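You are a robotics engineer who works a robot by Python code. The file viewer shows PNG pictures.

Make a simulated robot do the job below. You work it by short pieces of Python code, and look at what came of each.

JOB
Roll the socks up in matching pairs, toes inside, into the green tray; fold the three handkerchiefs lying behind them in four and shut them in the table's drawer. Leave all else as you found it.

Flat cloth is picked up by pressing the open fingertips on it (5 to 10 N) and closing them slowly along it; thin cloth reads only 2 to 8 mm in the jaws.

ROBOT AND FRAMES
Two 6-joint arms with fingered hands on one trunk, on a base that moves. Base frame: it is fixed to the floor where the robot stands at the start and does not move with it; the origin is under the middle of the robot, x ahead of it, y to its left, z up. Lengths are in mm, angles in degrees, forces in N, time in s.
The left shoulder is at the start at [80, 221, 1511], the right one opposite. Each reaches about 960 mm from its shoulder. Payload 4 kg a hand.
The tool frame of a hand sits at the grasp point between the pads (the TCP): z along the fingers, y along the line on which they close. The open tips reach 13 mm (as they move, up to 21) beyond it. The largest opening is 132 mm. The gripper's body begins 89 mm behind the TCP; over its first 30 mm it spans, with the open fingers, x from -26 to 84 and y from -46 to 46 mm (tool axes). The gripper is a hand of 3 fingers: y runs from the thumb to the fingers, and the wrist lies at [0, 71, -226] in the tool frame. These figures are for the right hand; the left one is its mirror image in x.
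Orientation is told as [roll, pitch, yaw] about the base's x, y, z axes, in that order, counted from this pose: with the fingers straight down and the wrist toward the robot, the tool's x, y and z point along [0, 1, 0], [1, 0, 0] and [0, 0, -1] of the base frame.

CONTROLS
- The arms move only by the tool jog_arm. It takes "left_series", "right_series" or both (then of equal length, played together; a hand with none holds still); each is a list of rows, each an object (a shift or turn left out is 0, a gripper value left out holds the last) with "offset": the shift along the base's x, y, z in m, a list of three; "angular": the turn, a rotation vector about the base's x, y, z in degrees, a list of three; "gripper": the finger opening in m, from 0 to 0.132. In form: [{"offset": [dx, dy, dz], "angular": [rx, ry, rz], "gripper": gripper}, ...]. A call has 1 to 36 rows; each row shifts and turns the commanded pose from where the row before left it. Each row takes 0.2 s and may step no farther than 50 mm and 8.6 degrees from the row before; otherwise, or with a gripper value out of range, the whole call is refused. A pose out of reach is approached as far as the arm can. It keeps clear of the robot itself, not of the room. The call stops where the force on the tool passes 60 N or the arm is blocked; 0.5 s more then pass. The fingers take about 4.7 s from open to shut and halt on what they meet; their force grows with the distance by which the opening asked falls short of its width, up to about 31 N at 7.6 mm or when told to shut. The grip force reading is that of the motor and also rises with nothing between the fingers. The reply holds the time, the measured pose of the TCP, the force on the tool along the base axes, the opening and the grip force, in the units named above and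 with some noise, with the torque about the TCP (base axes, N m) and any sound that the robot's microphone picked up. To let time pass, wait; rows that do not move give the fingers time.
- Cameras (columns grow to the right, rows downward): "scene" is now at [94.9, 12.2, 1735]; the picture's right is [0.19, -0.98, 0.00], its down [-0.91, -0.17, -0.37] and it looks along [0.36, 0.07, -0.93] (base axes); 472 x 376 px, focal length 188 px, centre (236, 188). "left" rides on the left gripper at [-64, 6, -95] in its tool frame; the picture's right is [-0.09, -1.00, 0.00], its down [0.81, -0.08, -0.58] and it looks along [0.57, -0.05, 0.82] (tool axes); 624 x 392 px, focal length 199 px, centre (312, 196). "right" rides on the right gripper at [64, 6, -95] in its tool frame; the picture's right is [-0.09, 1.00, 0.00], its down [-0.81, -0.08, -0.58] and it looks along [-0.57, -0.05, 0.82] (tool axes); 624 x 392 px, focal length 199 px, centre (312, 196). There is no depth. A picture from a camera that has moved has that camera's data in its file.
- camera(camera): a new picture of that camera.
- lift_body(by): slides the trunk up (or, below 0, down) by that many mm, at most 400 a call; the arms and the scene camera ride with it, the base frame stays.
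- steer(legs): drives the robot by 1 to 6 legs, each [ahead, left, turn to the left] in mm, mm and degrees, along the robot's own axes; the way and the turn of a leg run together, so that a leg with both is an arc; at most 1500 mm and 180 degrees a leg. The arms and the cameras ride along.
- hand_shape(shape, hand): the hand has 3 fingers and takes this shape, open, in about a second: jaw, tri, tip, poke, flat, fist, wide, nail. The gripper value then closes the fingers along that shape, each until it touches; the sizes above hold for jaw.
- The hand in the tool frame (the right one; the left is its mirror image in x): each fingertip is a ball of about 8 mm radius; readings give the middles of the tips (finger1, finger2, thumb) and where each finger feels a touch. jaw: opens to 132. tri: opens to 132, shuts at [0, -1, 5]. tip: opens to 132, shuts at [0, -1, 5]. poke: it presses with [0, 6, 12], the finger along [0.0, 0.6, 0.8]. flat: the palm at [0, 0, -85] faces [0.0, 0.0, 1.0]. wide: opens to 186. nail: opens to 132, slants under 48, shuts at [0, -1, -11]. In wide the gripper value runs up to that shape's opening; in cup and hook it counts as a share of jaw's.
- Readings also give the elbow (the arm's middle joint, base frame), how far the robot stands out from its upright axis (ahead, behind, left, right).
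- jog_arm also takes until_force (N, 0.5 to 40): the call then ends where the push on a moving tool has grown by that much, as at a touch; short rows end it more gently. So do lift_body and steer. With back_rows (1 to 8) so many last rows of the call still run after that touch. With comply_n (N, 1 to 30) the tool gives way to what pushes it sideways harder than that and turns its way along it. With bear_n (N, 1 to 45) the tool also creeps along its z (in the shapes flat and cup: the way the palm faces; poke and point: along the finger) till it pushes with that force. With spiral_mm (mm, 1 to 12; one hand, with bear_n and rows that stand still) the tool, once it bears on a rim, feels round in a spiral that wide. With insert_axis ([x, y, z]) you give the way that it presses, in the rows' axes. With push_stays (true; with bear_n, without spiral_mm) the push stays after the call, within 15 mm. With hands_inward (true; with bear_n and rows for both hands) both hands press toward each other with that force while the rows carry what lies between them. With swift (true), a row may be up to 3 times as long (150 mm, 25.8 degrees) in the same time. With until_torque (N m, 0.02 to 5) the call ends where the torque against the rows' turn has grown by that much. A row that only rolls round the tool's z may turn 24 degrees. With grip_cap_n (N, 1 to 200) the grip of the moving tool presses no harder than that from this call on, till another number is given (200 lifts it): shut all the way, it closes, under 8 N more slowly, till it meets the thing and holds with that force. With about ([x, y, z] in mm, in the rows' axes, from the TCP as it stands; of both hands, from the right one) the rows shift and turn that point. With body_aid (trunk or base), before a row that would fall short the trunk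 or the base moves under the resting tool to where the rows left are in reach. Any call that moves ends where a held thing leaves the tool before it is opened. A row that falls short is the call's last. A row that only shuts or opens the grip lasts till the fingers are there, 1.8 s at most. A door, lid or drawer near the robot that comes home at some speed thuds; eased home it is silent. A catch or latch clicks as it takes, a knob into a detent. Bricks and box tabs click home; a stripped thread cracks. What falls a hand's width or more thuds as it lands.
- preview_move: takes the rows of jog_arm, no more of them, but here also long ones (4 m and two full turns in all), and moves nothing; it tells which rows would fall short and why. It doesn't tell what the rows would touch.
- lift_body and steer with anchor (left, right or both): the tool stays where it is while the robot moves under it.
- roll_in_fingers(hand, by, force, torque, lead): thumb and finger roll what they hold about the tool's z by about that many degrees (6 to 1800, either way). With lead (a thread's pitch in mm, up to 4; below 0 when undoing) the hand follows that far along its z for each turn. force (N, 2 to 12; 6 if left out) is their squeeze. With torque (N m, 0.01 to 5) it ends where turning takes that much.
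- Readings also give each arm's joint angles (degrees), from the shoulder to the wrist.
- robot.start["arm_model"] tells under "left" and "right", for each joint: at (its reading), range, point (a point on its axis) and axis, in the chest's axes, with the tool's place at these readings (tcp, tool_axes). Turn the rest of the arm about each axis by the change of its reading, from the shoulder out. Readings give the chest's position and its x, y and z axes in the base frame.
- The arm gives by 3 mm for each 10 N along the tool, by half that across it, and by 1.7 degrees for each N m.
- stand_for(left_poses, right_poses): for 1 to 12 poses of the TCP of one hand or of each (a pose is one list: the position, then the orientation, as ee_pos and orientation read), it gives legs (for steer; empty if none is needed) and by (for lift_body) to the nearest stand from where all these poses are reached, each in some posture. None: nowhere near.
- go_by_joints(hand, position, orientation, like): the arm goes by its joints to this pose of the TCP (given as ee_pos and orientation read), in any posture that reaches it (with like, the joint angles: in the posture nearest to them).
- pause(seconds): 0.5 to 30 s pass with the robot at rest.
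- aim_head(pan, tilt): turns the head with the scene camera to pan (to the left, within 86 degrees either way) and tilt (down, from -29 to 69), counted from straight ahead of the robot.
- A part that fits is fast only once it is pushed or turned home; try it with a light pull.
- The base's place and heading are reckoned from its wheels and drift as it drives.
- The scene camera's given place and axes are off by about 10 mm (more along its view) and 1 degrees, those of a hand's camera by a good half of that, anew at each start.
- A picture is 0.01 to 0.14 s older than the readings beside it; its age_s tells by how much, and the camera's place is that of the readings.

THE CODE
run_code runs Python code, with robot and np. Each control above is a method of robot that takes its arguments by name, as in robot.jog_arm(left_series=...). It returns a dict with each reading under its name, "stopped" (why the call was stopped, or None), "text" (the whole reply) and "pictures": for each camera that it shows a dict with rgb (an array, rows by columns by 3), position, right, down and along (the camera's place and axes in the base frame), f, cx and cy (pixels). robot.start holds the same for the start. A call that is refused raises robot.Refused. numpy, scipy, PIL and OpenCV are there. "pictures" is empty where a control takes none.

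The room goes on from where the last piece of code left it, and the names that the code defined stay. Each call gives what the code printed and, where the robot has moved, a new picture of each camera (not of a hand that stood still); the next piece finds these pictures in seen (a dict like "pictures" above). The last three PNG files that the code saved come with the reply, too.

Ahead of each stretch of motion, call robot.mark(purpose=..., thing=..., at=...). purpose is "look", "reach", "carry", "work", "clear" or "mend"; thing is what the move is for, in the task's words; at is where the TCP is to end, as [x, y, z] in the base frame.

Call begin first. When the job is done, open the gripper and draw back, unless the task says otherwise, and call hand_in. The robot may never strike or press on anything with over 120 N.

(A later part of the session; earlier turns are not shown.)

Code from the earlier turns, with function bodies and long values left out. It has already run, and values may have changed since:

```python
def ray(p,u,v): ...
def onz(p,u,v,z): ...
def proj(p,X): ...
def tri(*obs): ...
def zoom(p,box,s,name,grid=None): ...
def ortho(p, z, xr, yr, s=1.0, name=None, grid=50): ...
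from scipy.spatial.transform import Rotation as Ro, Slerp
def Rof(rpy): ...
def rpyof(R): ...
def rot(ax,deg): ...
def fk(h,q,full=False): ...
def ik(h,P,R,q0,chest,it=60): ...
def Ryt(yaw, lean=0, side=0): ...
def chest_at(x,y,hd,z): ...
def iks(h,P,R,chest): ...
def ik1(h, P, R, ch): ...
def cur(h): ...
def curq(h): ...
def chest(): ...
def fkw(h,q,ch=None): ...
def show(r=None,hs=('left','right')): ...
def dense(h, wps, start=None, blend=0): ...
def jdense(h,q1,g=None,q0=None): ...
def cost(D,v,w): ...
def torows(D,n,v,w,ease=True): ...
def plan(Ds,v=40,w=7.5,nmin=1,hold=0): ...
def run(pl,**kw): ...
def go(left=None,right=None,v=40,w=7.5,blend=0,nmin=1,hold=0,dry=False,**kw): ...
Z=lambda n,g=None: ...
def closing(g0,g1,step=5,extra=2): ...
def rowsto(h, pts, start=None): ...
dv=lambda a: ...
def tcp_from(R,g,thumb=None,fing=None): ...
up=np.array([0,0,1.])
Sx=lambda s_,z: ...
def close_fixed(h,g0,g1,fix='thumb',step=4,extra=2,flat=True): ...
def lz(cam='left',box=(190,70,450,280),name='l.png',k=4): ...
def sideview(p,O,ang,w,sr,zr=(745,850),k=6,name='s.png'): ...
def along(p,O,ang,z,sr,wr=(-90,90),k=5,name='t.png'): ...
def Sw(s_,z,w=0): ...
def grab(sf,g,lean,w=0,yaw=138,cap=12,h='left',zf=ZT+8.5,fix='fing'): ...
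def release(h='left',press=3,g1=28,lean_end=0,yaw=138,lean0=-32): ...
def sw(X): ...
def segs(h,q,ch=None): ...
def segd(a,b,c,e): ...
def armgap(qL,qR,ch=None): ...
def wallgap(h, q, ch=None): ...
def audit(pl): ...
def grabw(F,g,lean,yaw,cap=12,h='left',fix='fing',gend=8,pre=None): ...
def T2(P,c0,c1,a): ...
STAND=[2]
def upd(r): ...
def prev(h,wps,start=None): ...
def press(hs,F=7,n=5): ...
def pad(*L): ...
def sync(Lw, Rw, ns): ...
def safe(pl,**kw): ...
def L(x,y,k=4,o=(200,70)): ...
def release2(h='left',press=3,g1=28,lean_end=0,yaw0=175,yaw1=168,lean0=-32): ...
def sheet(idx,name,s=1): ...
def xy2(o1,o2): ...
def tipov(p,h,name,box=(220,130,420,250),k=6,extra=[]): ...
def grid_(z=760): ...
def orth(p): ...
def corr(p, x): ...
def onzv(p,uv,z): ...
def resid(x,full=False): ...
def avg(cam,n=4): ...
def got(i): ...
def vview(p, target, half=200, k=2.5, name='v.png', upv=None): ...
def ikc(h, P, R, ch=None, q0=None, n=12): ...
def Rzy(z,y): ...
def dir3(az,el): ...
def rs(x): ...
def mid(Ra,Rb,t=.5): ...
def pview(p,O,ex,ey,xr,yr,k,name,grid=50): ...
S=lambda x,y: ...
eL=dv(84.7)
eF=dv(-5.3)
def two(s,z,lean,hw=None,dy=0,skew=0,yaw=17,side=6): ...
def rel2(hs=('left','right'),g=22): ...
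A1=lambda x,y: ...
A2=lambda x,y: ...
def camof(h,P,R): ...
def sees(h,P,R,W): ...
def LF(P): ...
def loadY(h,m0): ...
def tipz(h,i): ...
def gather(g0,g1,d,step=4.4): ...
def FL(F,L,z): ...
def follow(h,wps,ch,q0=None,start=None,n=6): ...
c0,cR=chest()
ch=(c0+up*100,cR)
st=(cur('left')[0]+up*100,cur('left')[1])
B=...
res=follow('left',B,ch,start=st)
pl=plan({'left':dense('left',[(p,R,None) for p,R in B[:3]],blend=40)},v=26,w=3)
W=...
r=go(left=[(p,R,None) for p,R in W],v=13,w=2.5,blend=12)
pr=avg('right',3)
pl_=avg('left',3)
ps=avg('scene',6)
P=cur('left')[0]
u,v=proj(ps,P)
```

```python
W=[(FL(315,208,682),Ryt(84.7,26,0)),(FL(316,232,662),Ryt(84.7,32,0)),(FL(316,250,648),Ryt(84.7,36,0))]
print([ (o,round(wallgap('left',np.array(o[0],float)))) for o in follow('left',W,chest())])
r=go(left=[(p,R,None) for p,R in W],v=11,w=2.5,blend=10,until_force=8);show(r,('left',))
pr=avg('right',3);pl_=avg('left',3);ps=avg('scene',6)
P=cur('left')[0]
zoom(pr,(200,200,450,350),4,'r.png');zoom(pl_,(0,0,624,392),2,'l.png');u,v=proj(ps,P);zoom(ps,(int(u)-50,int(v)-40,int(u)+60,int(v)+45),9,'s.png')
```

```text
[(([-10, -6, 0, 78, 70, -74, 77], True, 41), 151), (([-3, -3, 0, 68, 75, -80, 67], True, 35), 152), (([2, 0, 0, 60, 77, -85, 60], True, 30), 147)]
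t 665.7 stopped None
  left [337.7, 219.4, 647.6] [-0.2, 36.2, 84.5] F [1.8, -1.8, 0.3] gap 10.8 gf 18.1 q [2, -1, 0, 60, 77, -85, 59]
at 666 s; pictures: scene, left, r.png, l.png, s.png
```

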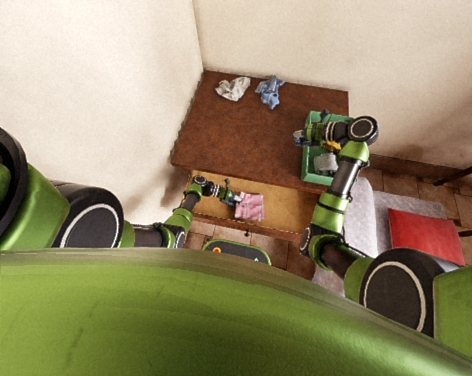

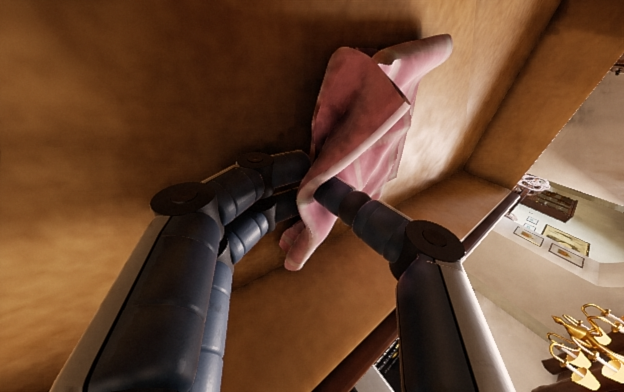

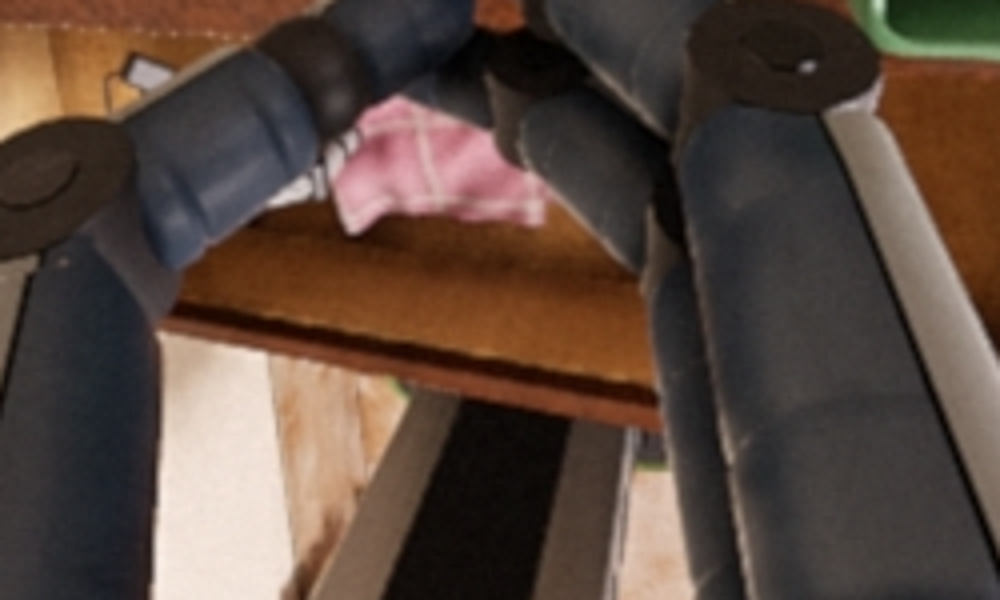

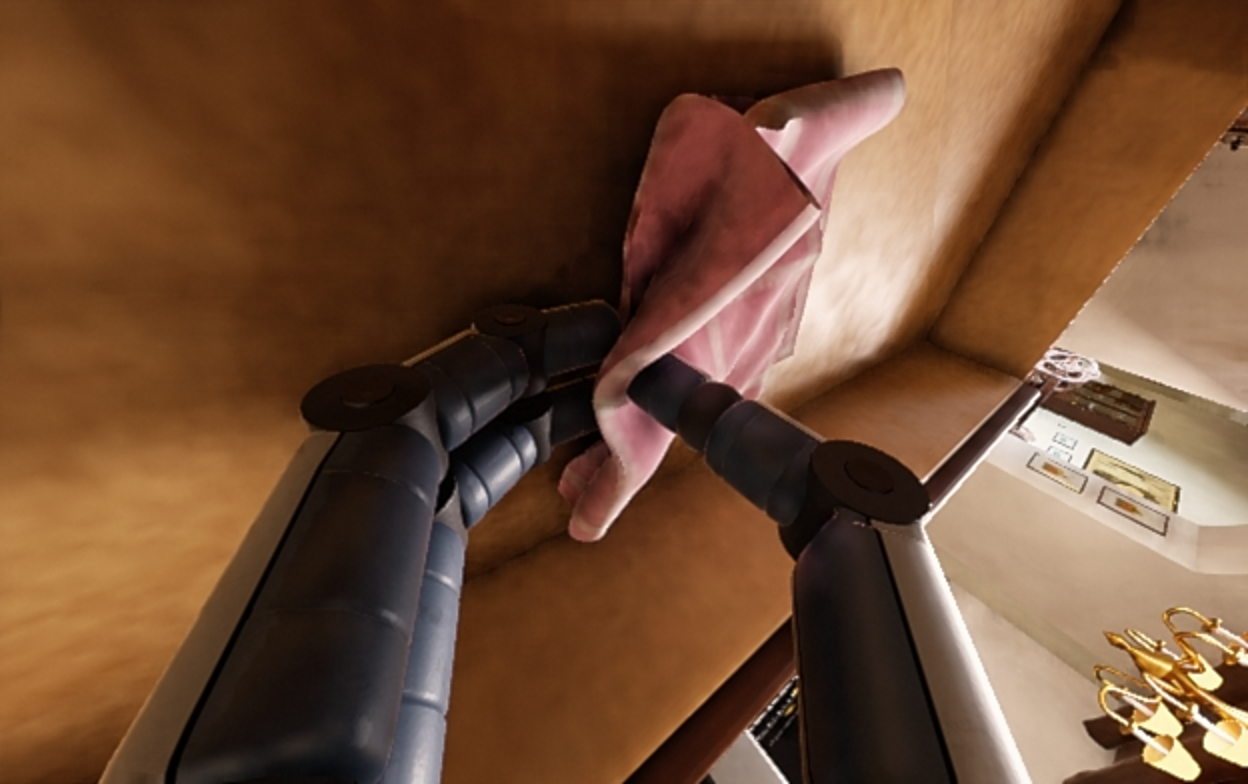

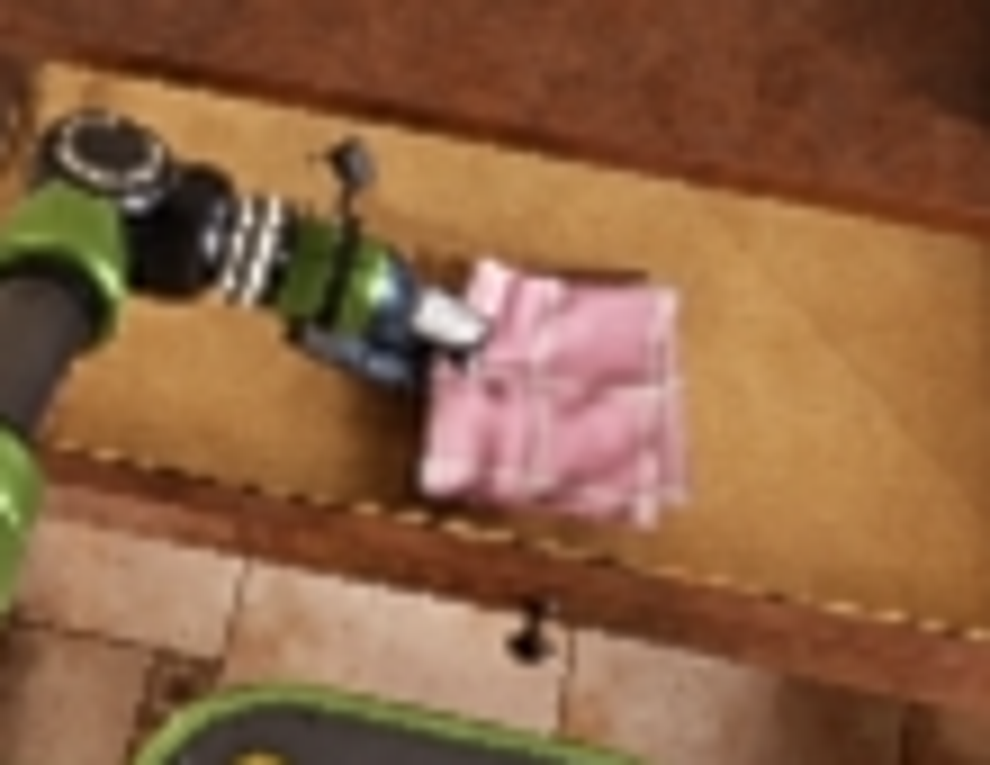

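```python
robot.mark(purpose='clear',thing="pink handkerchief",at=FL(316,320,735).round().tolist())
def relside(h,sg,g=26,Rend=None):
    rows=[{'gripper':.016},{'gripper':.021,'offset':(sg*eL*3/1000).tolist()},{'gripper':g/1000,'offset':(sg*eL*8/1000).tolist()},{'offset':((sg*eL*13+up*1)/1000).tolist()},{'offset':((sg*eL*15+up*5)/1000).tolist()},{'offset':((sg*eL*12+up*14)/1000).tolist()}]
    rv=lambda a:(eF*sg*a).tolist()
    rows+=[{'offset':((sg*eL*6+up*24)/1000).tolist(),'angular':rv(4)},{'offset':((up*26)/1000).tolist(),'angular':rv(5)},{'offset':((-sg*eL*4+up*18)/1000).tolist(),'angular':rv(5)}]
    return rows
rows=relside('left',1)
P,R=cur('left');print(Ro.from_matrix(Ryt(84.7,30,0)@Ryt(84.7,36,0).T).as_rotvec(degrees=True),rows[-1])
r=upd(robot.jog_arm(left_series=rows));show(r,('left',))
pr=avg('right',3);pl_=avg('left',3);ps=avg('scene',6)
ortho(pl_,628,(220,470),(20,300),3.5,'l.png');zoom(pl_,(0,0,624,392),2,'l2.png');u,v=proj(ps,FL(316,190,625));zoom(ps,(int(u)-45,int(v)-35,int(u)+45,int(v)+35),10,'s.png')
```

```text
[ 5.97434819e+00 -5.54223525e-01  6.22338914e-18] {'offset': [-0.0003694823497862466, -0.0039828987927383284, 0.018], 'angular': [4.97862349092291, -0.4618529372328079, 0.0]}
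t 668.8 stopped None
  left [342.6, 272.3, 736.0] [-0.1, 22.5, 85.1] F [1.0, -1.4, -0.8] gap 26.0 gf 0.0 q [5, -10, 0, 93, 62, -91, 82]
at 669 s; pictures: scene, left, l.png, l2.png, s.png
```

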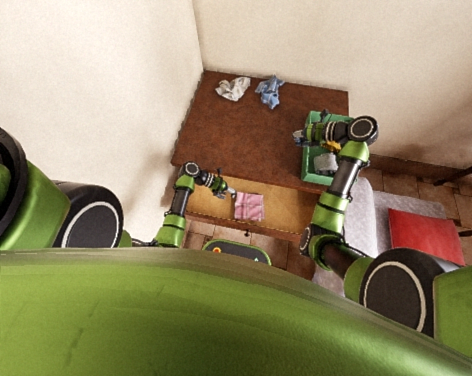

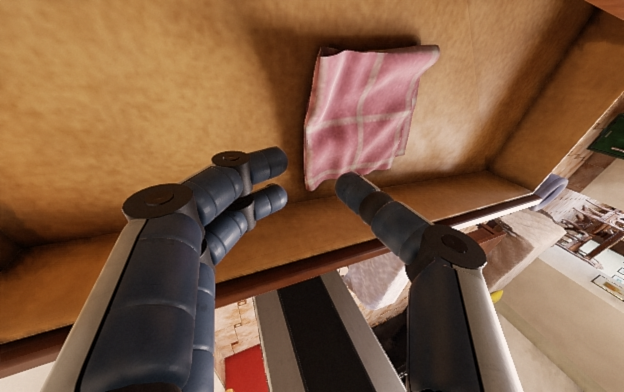

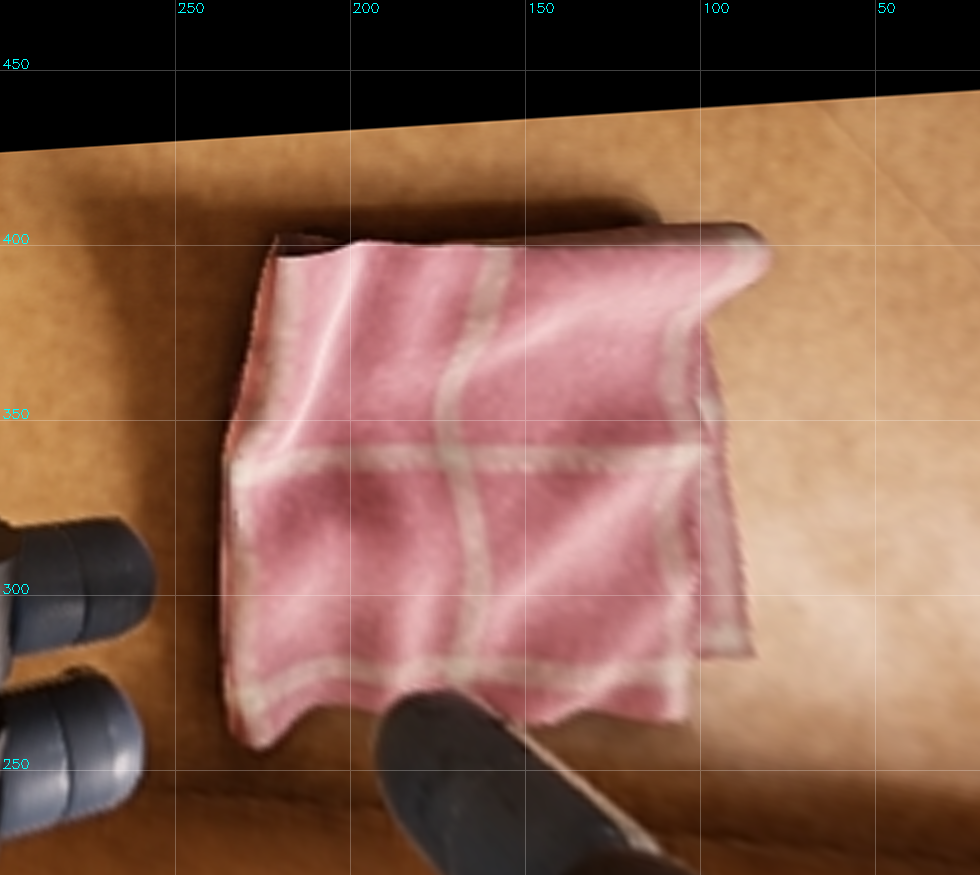

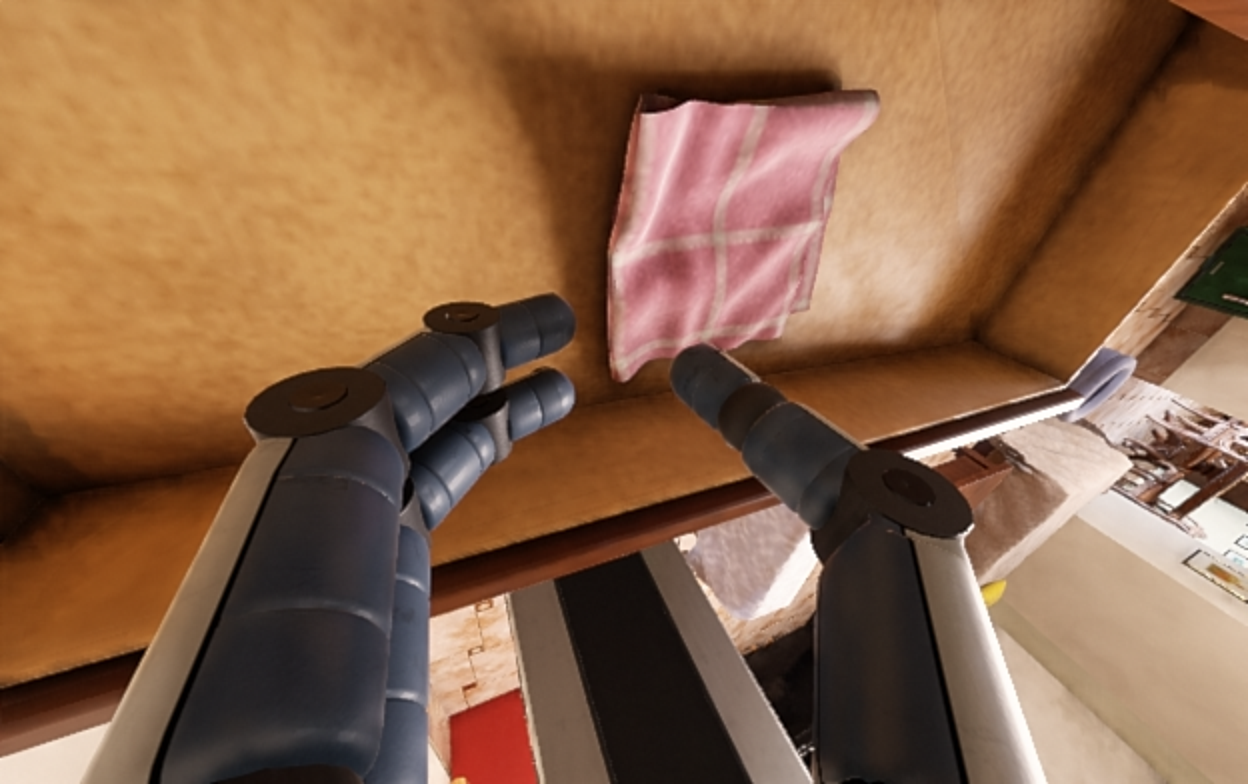

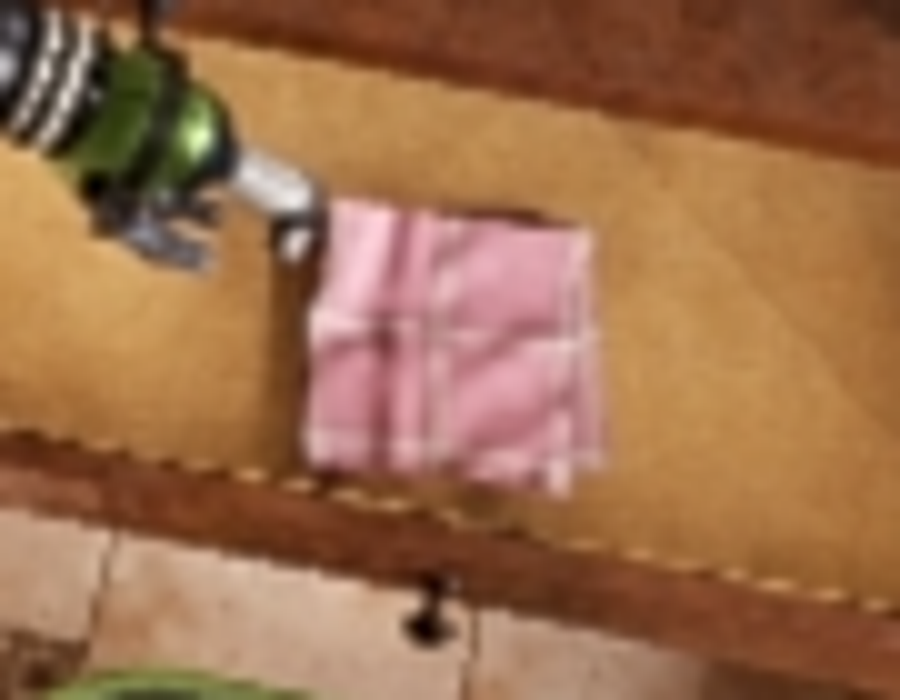

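```python
pl_=avg('left',8)
im=np.clip((pl_['rgb'].astype(float)/255)**.55*255,0,255)
zoom(im,(285,25,460,205),6,'l.png')
S=lambda c_,r_:(ps,int(u)-45+c_/10,int(v)-35+r_/10)
for nm,a,b in[('far-left',(643,112),(335,203)),('mid-left',(615,258),(312,322)),('near-left',(622,378),(310,465)),('far-right',(876,97),(592,232)),('near-right top',(780,336),(565,495)),('near-right low',(808,308),(603,468)),('centre',(720,237),(437,330))]:
    print(nm,tri((pl_,a[0]/2,a[1]/2),S(*b)))
```

```text
far-left (array([398.06871031, 232.01284973, 653.79303215]), [0.20822169298536053, 0.208221692985416])
mid-left (array([337.66419641, 236.40110566, 634.23192972]), [1.3603246426390045, 1.360324642639053])
near-left (array([261.51127291, 229.50537954, 630.57388881]), [0.6128994434872508, 0.6128994434872388])
far-right (array([404.0200194 ,  92.94088159, 634.51096457]), [0.35231326852033484, 0.3523132685203691])
near-right top (array([261.57840694,  98.00841113, 622.34638778]), [0.9831850859022095, 0.9831850859022153])
near-right low (array([279.25092705,  78.1144964 , 620.9185715 ]), [0.25152047564523045, 0.25152047564522706])
centre (array([341.21558496, 171.29246848, 629.72615331]), [0.1967267242339283, 0.19672672423383392])
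at 669 s; pictures: l.png
```

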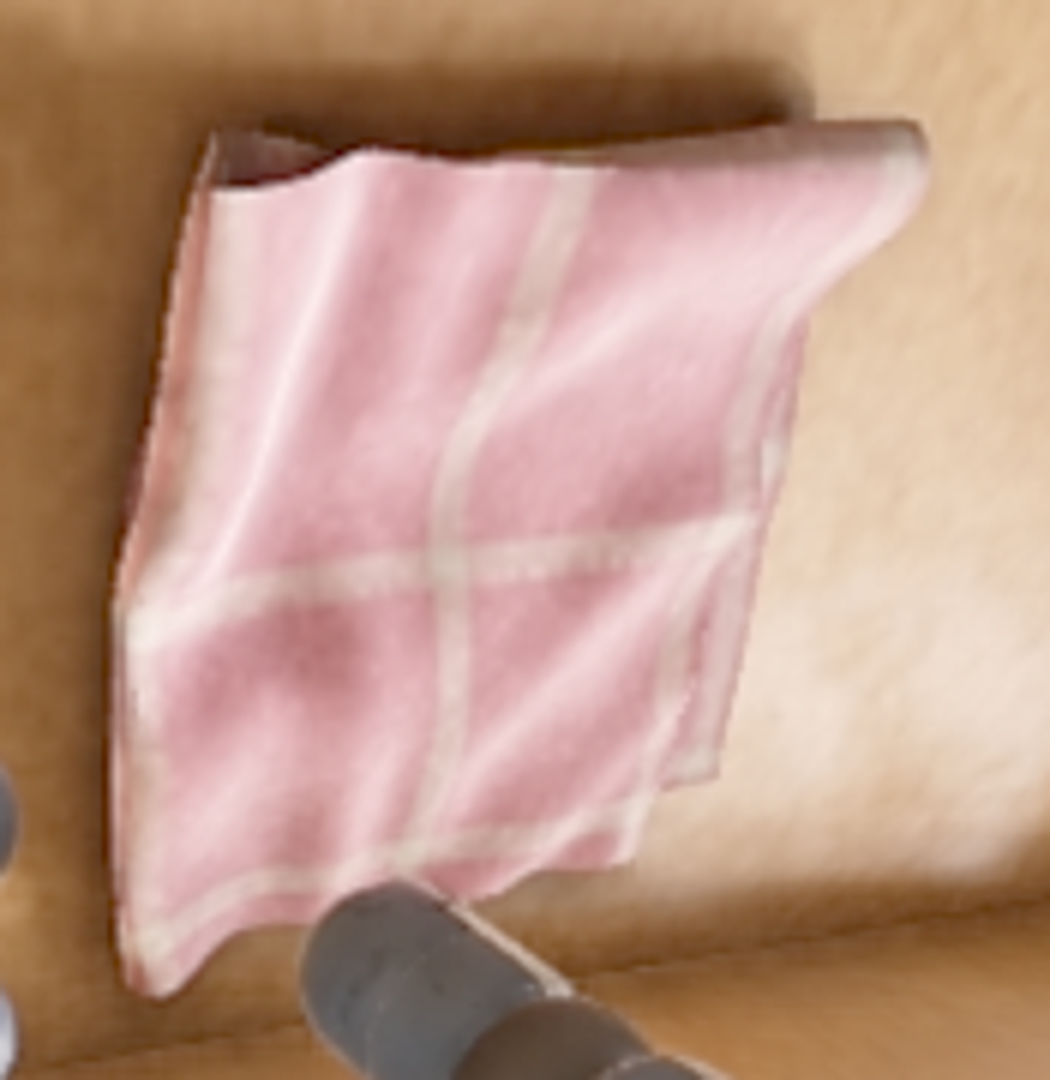

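```python
ps=avg('scene',8);ortho(ps,770,(840,1160),(-20,480),2.2,'s.png')
c0,cR=chest();print(c0)
RLh=lambda az,el=-6:Rzy(dir3(az,el),dir3(az+90,6))
RRh=lambda az,el=-6:Rzy(dir3(az,el),dir3(az-90,5))
for PP,az,el in[([400,330,930],-20,-15),([420,340,950],-20,-20),([380,350,930],-25,-20),([430,330,900],-20,-10)]:
    W=[(np.array([360,300,810.]),Ryt(80,15,25)),(np.array(PP,float),RLh(az,el))]
    res=follow('left',W,(c0,cR));print(PP,az,el,res,round(wallgap('left',np.array(res[-1][0],float))))
d=eF*210
for dz in (0,-60):
  ch=(c0+d+up*dz,cR);st=(cur('right')[0]+d+up*dz,cur('right')[1])
  for yaw,lean,side in[(-95,0,-35),(-95,0,-20),(-145,0,0)]:
    print(dz,yaw,side,follow('right',[(np.array([915,95,778.]),Ryt(yaw,lean,side))],ch,start=st))
```

```text
[ -52.3  213.4 1371.1]
[400, 330, 930] -20 -15 [([9, -20, 0, 113, 59, -89, 65], True, 24), ([20, -31, 0, 121, 74, -76, 10], True, 25)] 96
[420, 340, 950] -20 -20 [([9, -20, 0, 113, 59, -89, 65], True, 24), ([20, -27, 0, 125, 69, -81, 22], True, 22)] 87
[380, 350, 930] -25 -20 [([9, -20, 0, 113, 59, -89, 65], True, 24), ([29, -30, 0, 124, 71, -93, 13], True, 22)] 66
[430, 330, 900] -20 -10 [([9, -20, 0, 113, 59, -89, 65], True, 24), ([18, -26, 0, 110, 80, -73, 0], True, 30)] 94
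0 -95 -35 [([-12, 36, 0, 38, 50, -45, 61], True, 23)]
0 -95 -20 [([-11, 58, 0, 2, 53, -45, 60], False, 0)]
0 -145 0 [([-13, 60, 0, 2, 31, -28, 131], False, 0)]
-60 -95 -35 [([-12, 32, 0, 56, 42, -54, 74], True, 22)]
-60 -95 -20 [([-11, 44, 0, 39, 41, -62, 81], True, 21)]
-60 -145 0 [([-13, 56, 0, 19, 27, -41, 138], True, 17)]
at 669 s; pictures: s.png
```

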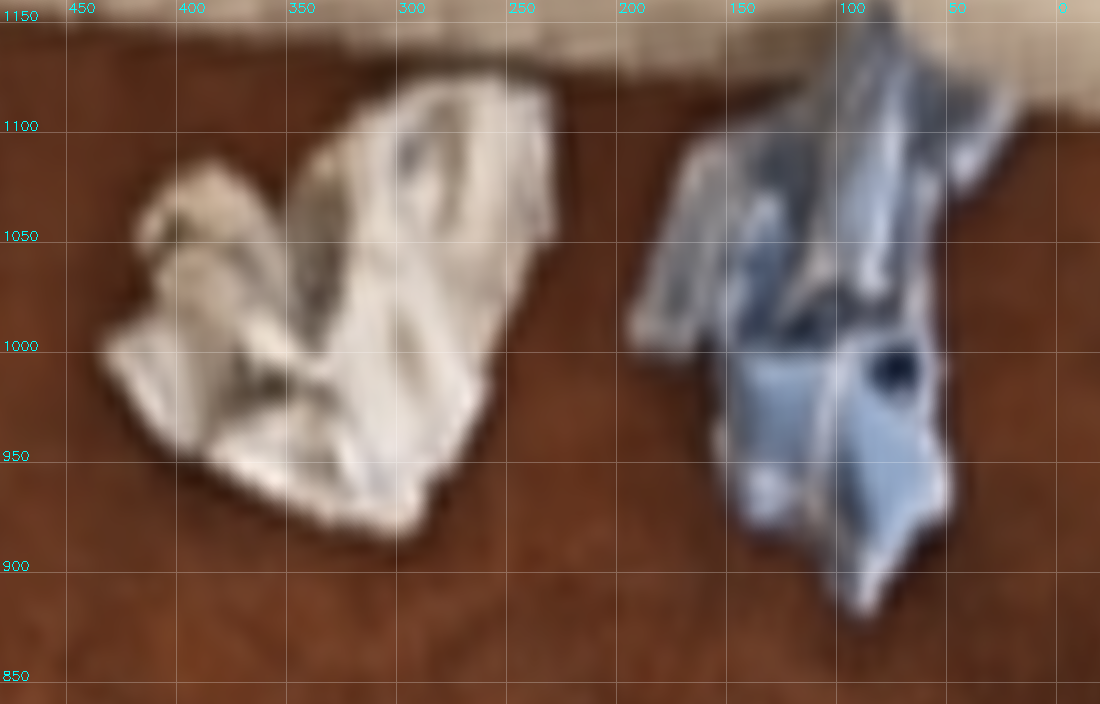

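```python
robot.mark(purpose='reach',thing="blue handkerchief",at=[860,90,870])
Ds={'left':dense('left',[(np.array([355,295,815.]),Ryt(80,15,25),30),(np.array([400,325,940.]),RLh(-20,-15),34)],blend=35),
    'right':dense('right',[(np.array([650,110,930.]),Ryt(-100,0,-30),50)])}
pl=plan(Ds,v=30,w=6.5);r=safe(pl);show(r)
r=upd(robot.steer(legs=[[205,0,0]]));STAND[0]+=1;show(r);print(chest()[0]);print(r['text'][:400])
```

```text
rows 14 min arm gap 226 (row 13), wall gap 102, min z L 745 R 930
left hand would fall short: row 11, 12, 13, 14 (row 11: the arm would meet the robot's body; short by 13.0 mm and 5.0 degrees; the last pose is in reach with the trunk moved by 200.0 mm; with body_aid the robot looks for a place from which the rows are in reach)
left fingertips at the last pose, as now bent (base frame): [[415.0, 341.0, 952.0], [410.0, 345.0, 929.0], [396.0, 304.0, 936.0]]
right fingertips at the last pose, as now bent (base frame): [[663.0, 105.0, 932.0], [642.0, 115.0, 923.0], [651.0, 113.0, 931.0]]
Traceback (most recent call last):
  File "code223", line 4, in <module>
    pl=plan(Ds,v=30,w=6.5);r=safe(pl);show(r)
                             ~~~~^^^^
  File "code66", line 21, in safe
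    if 'every row' not in t: print(t);raise RuntimeError('short')
                                      ^^^^^^^^^^^^^^^^^^^^^^^^^^^
RuntimeError: short
at 669 s; pictures: scene
```

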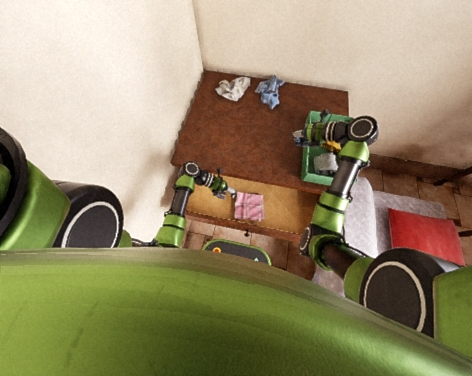

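```python
for PP,az,el in[([440,330,920],-20,-15),([470,330,930],-20,-20),([450,340,930],-20,-28)]:
    print(PP,prev('left',[(np.array([365,295,815.]),Ryt(80,15,25)),(np.array(PP,float),RLh(az,el))]),ikc('left',PP,RLh(az,el)))
```

```text
[440, 330, 920] left hand would fall short: row 2 (row 2: the arm would meet the robot's body; short by 21.0 mm and 8.0 degrees; the last pose is in reach with the trunk moved by 100.0 mm; with body_aid the robot looks for a place from which the rows are in reach) ([17, -25, 0, 116, 74, -74, 11], True, 25)
[470, 330, 930] every row is in reach ([15, -19, 0, 117, 68, -76, 23], True, 25)
[450, 340, 930] every row is in reach ([17, -20, 0, 122, 63, -82, 32], True, 24)
at 669 s; pictures: scene
```

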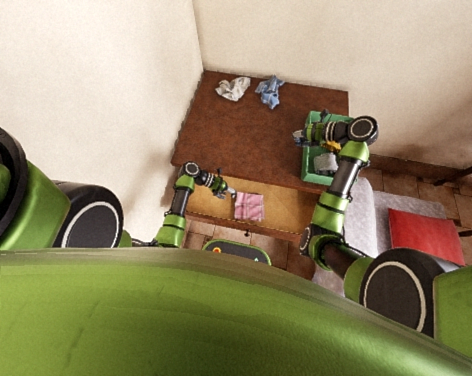

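```python
robot.mark(purpose='reach',thing="blue handkerchief",at=[860,90,870])
Ds={'left':dense('left',[(np.array([365,295,815.]),Ryt(80,15,25),30),(np.array([460,340,930.]),RLh(-20,-26),34)],blend=35),
    'right':dense('right',[(np.array([650,110,930.]),Ryt(-100,0,-30),50)])}
pl=plan(Ds,v=30,w=6.5);r=safe(pl);show(r)
r=upd(robot.steer(legs=[[205,0,0]]));STAND[0]+=1
r=upd(robot.lift_body(by=-60));show(r);print(chest()[0],r['left_elbow'],r['right_elbow'])
pr=avg('right',4);ps=avg('scene',6)
zoom(pr,(0,0,624,392),2,'r.png');ortho(pr,770,(840,1060),(-20,220),4,'r2.png');ortho(ps,770,(840,1060),(-20,220),4,'s.png')
```

```text
rows 12 min arm gap 199 (row 11), wall gap 85, min z L 745 R 930
t 671.7 stopped None
  left [460.2, 340.2, 930.2] [-63.7, -5.0, 67.8] F [3.3, 1.2, -0.2] gap 33.0 gf 0.1 q [16, -20, 0, 121, 64, -81, 30]
  right [650.2, 110.7, 930.7] [29.8, 0.2, -100.0] F [-1.2, 0.1, 0.4] gap 50.2 gf 0.1 q [-14, 25, 0, 85, 31, -72, 98]
t 675.3 stopped None
  left [661.5, 319.4, 869.9] [-63.7, -5.0, 67.8] F [3.5, 1.2, 0.3] gap 33.0 gf 0.0 q [16, -20, 0, 121, 64, -81, 30]
  right [851.7, 90.0, 870.9] [29.9, 0.2, -100.0] F [-0.7, 0.5, 0.7] gap 50.2 gf 0.0 q [-13, 25, 0, 85, 31, -72, 98]
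[ 148.8  193.6 1310.9] [159.0, 389.0, 945.0] [395.0, -7.0, 987.0]
at 675 s; pictures: scene, right, left, r.png, r2.png, s.png
```

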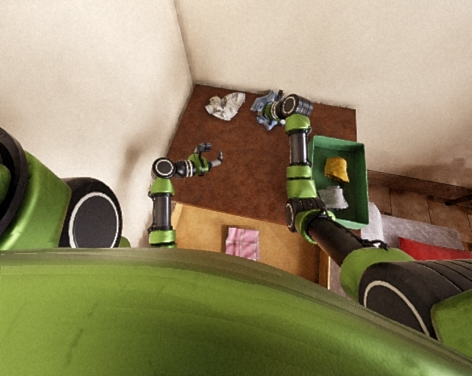

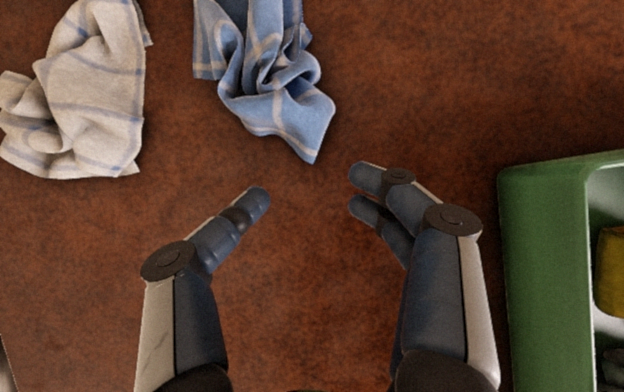

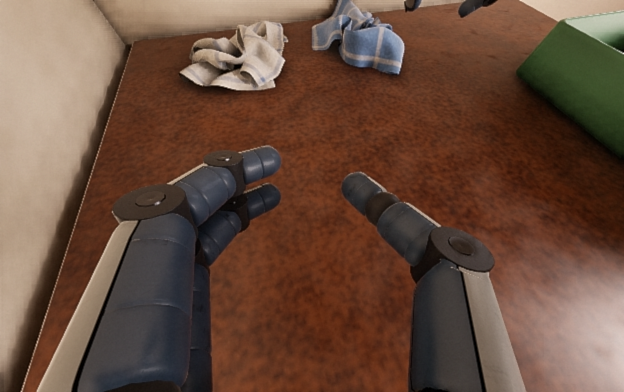

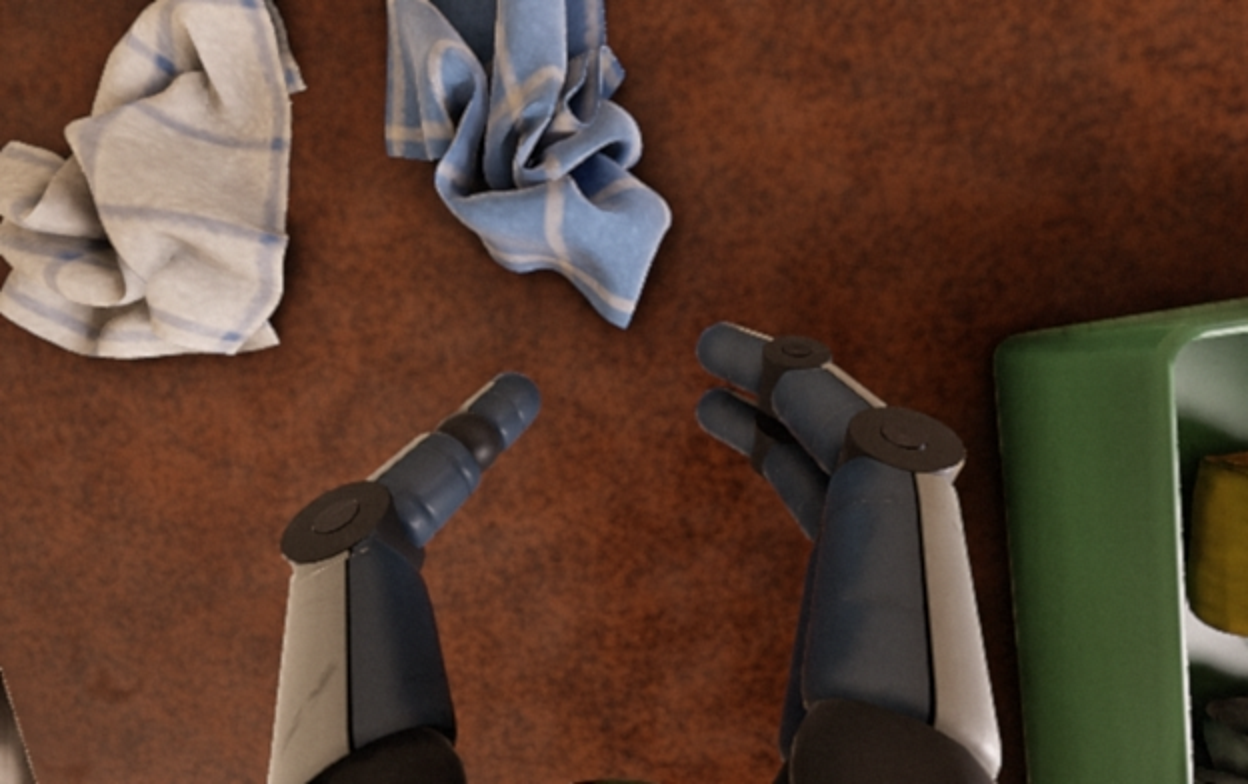

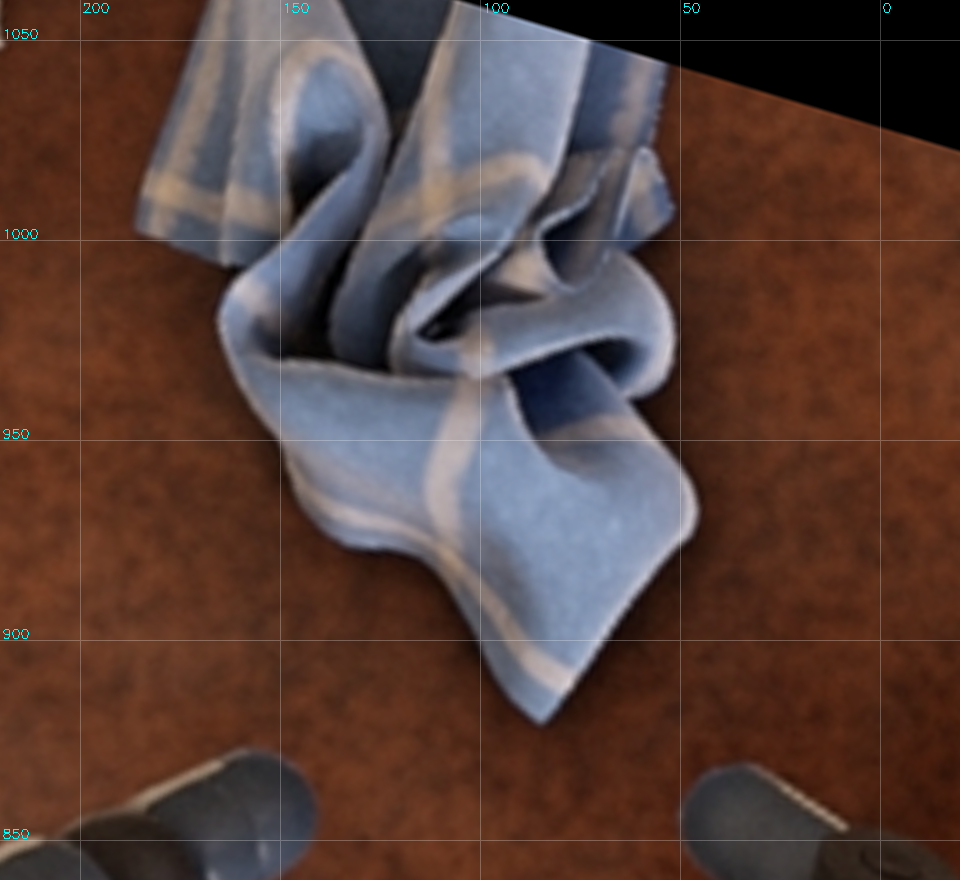

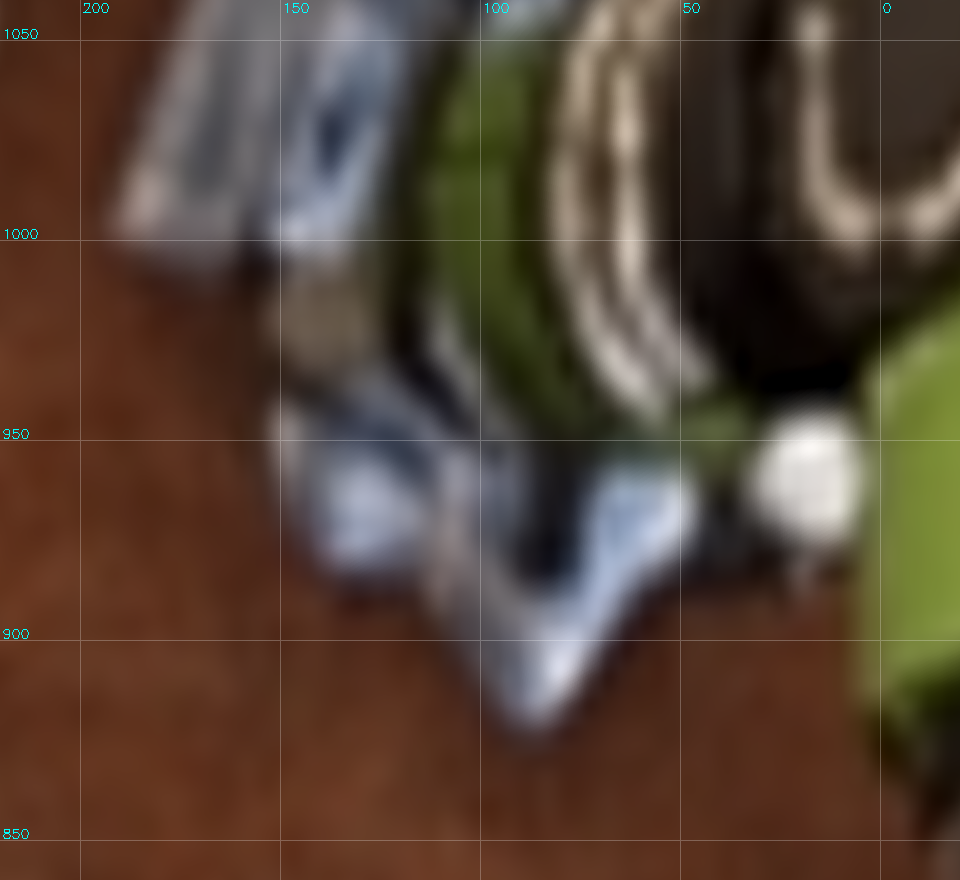

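```python
pl_=avg('left',6);zoom(pl_,(300,0,420,90),9,'l.png');zoom(pr,(200,50,350,175),7,'r.png')
```

```text
at 675 s; pictures: l.png, r.png
```

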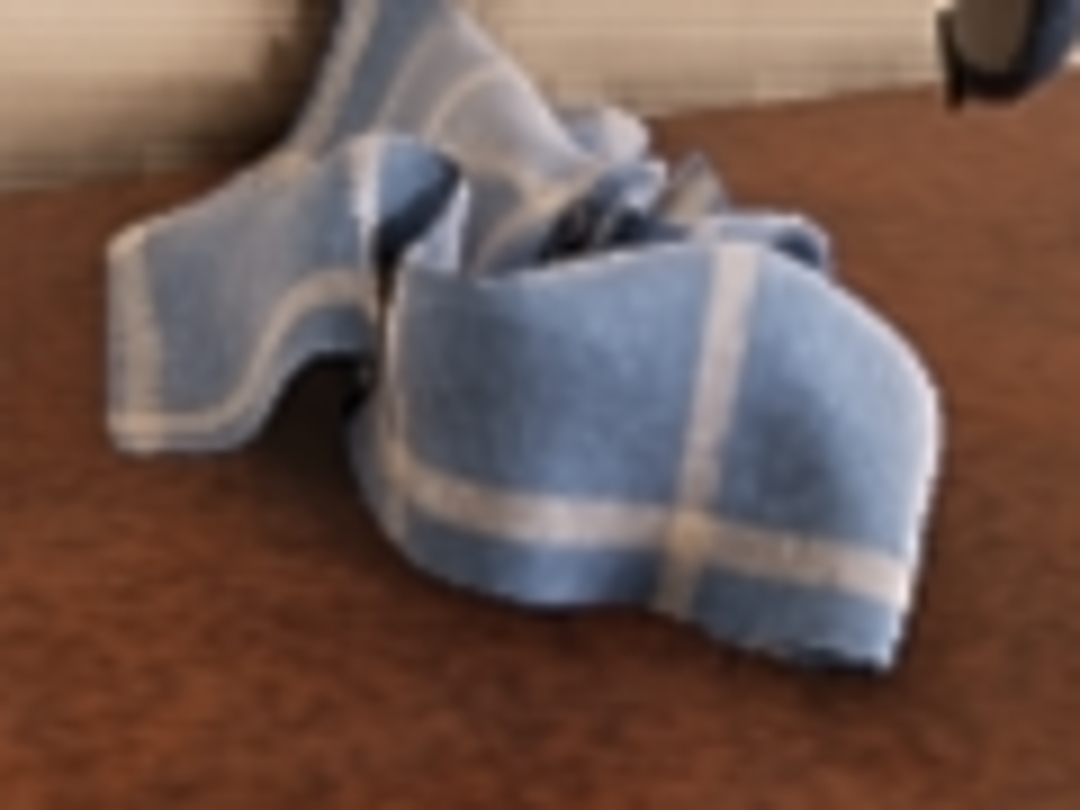

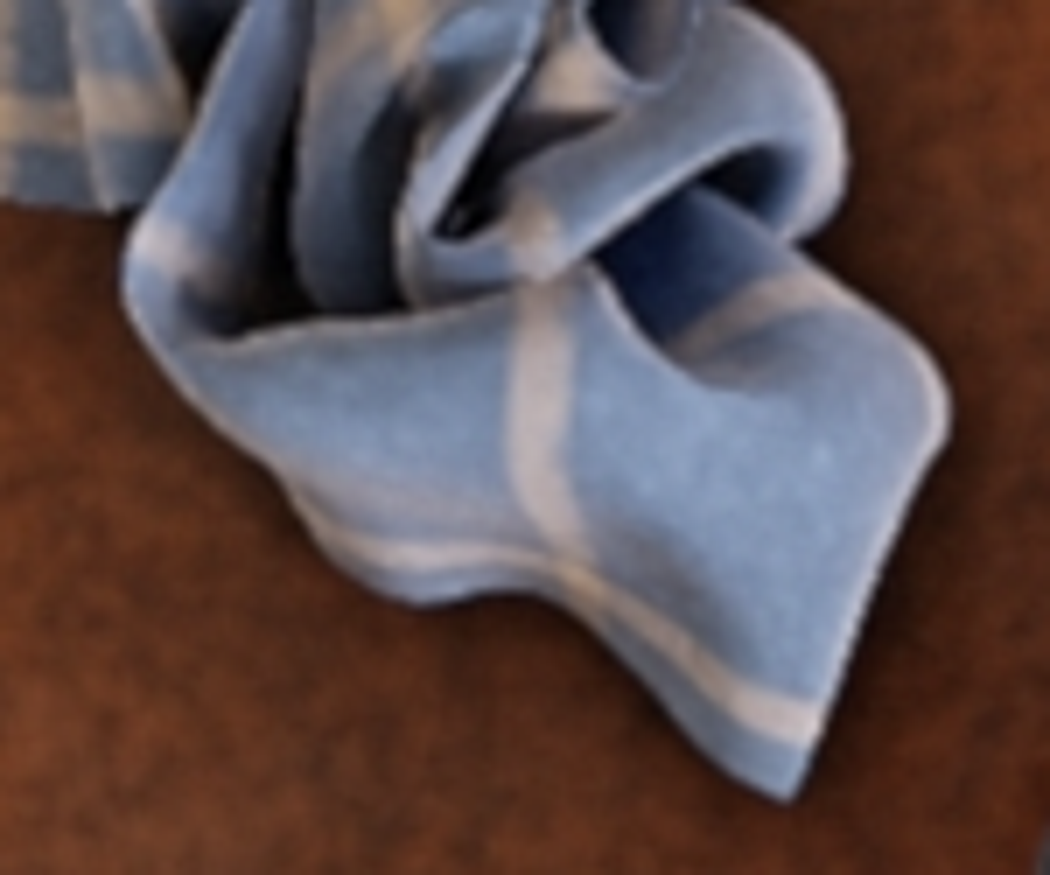

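```python
Lp=lambda c_,r_:(pl_,300+c_/9,r_/9);Rp=lambda c_,r_:(pr,200+c_/7,50+r_/7)
for nm,a,b in[('tip',(888,668),(790,800)),('stripe at right edge',(905,585),(812,725)),('cross',(690,530),(572,577)),('top of stripe',(738,248),(545,290)),('right hump',(935,400),(945,410))]:
    print(nm,tri(Lp(*a),Rp(*b)))
```

```text
tip (array([879.87037297,  84.92738383, 765.28722972]), [0.4425395966336831, 0.4425395966337498])
stripe at right edge (array([889.61401301,  78.76886396, 773.89837802]), [0.7293709964331724, 0.7293709964332045])
cross (array([920.1637554 , 108.15318238, 774.10514489]), [0.15252187527991617, 0.15252187528007363])
top of stripe (array([945.35239471,  96.62734015, 808.14612966]), [1.4225779797703184, 1.422577979770459])
right hump (array([928.19865588,  50.18618574, 782.66149637]), [2.4356353791073415, 2.4356353791070404])
at 675 s; pictures: none, as the robot has not moved
```

```python
robot.mark(purpose='reach',thing="blue handkerchief",at=[917,83,778])
RB=Ryt(-100,-2,-18);print(ikc('right',[917,83,777],RB))
r=go(right=[(np.array([905,85,822.]),RB,72),(np.array([916,83,779.]),RB,72)],v=20,w=4,blend=15);show(r,('right',));print([tipz('right',i) for i in range(3)])
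pr=avg('right',3);zoom(pr,(160,40,460,260),3.5,'r.png')
pl_=avg('left',3);zoom(pl_,(300,0,450,100),7,'l.png')
```

```text
([-12, 49, 0, 31, 38, -58, 85], True, 29)
t 677.3 stopped None
  right [916.2, 83.7, 778.0] [17.9, -2.0, -100.4] F [-0.8, 0.2, 0.6] gap 70.6 gf 0.1 q [-12, 47, 0, 35, 37, -60, 87]
[array([920.9,  37.9, 778.1]), array([898.9,  42.1, 771.8]), array([925.1, 127.2, 772.3])]
at 677 s; pictures: scene, right, r.png, l.png
```

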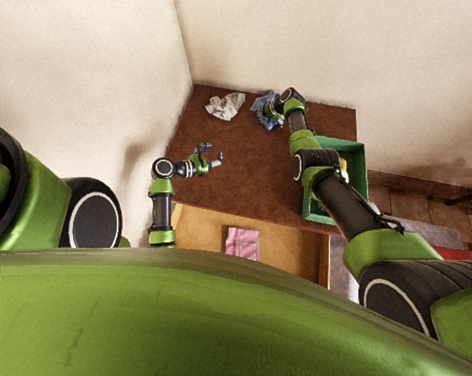

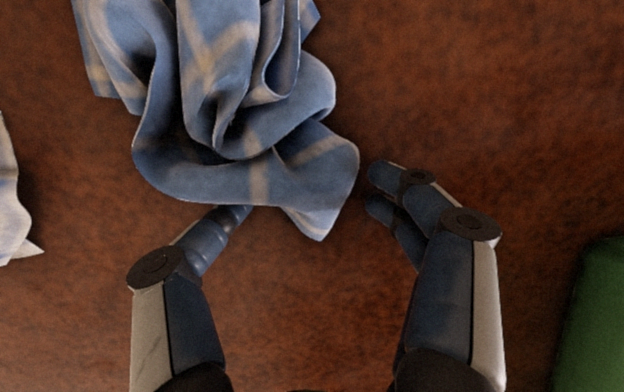

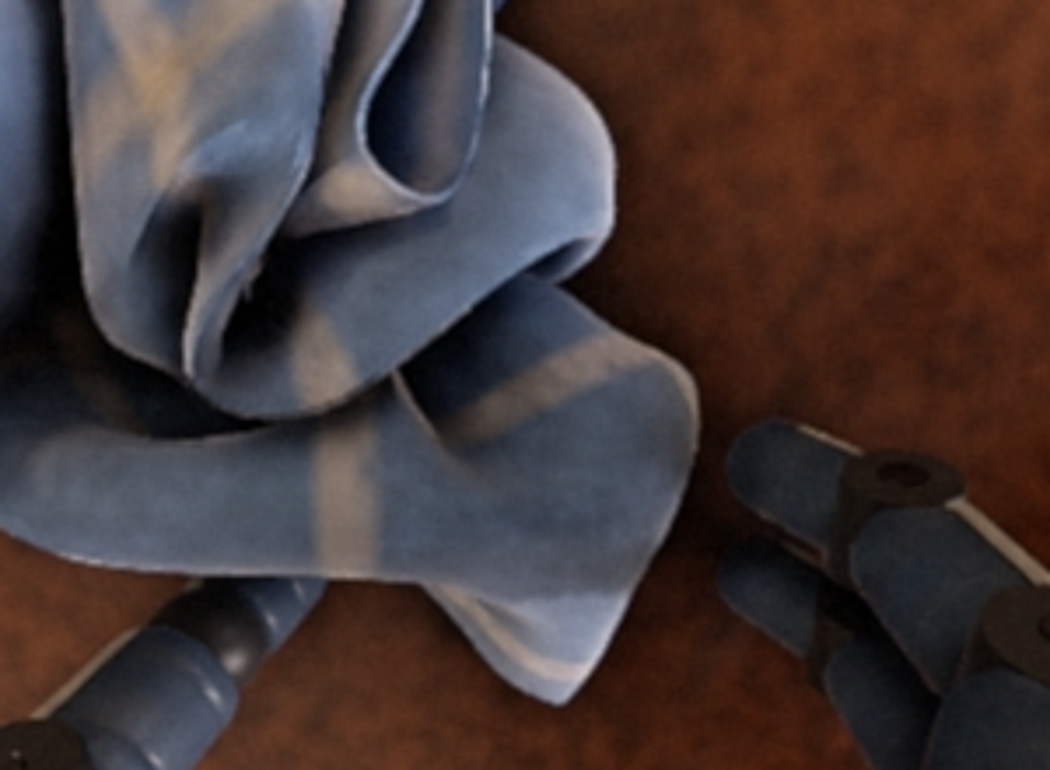

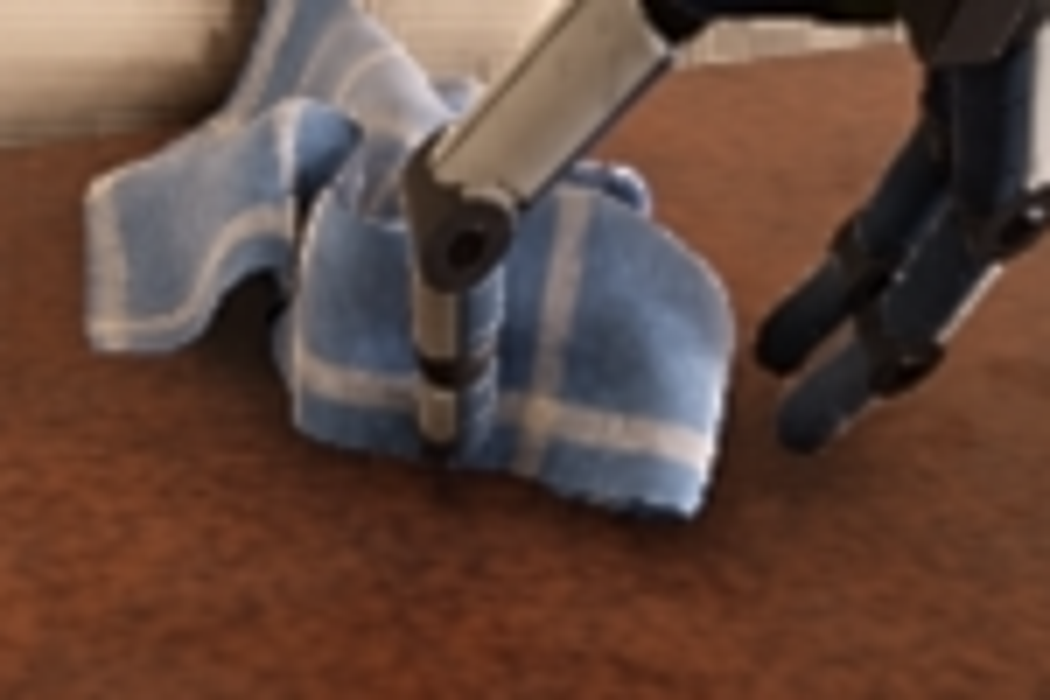

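```python
robot.mark(purpose='work',thing="blue handkerchief",at=[900,85,850])
r=upd(robot.jog_arm(right_series=closing(70,0,5.5,3),grip_cap_n=15));show(r,('right',))
pr=avg('right',3);zoom(pr,(160,40,460,260),3.5,'r.png')
pl_=avg('left',3);zoom(pl_,(300,0,450,100),7,'l.png')
```

```text
t 681.9 stopped None
  right [916.2, 83.8, 777.9] [18.0, -2.0, -100.4] F [-0.8, 0.4, 0.9] gap 6.6 gf 14.7 q [-12, 47, 0, 35, 37, -60, 87]
at 682 s; pictures: scene, right, r.png, l.png
```

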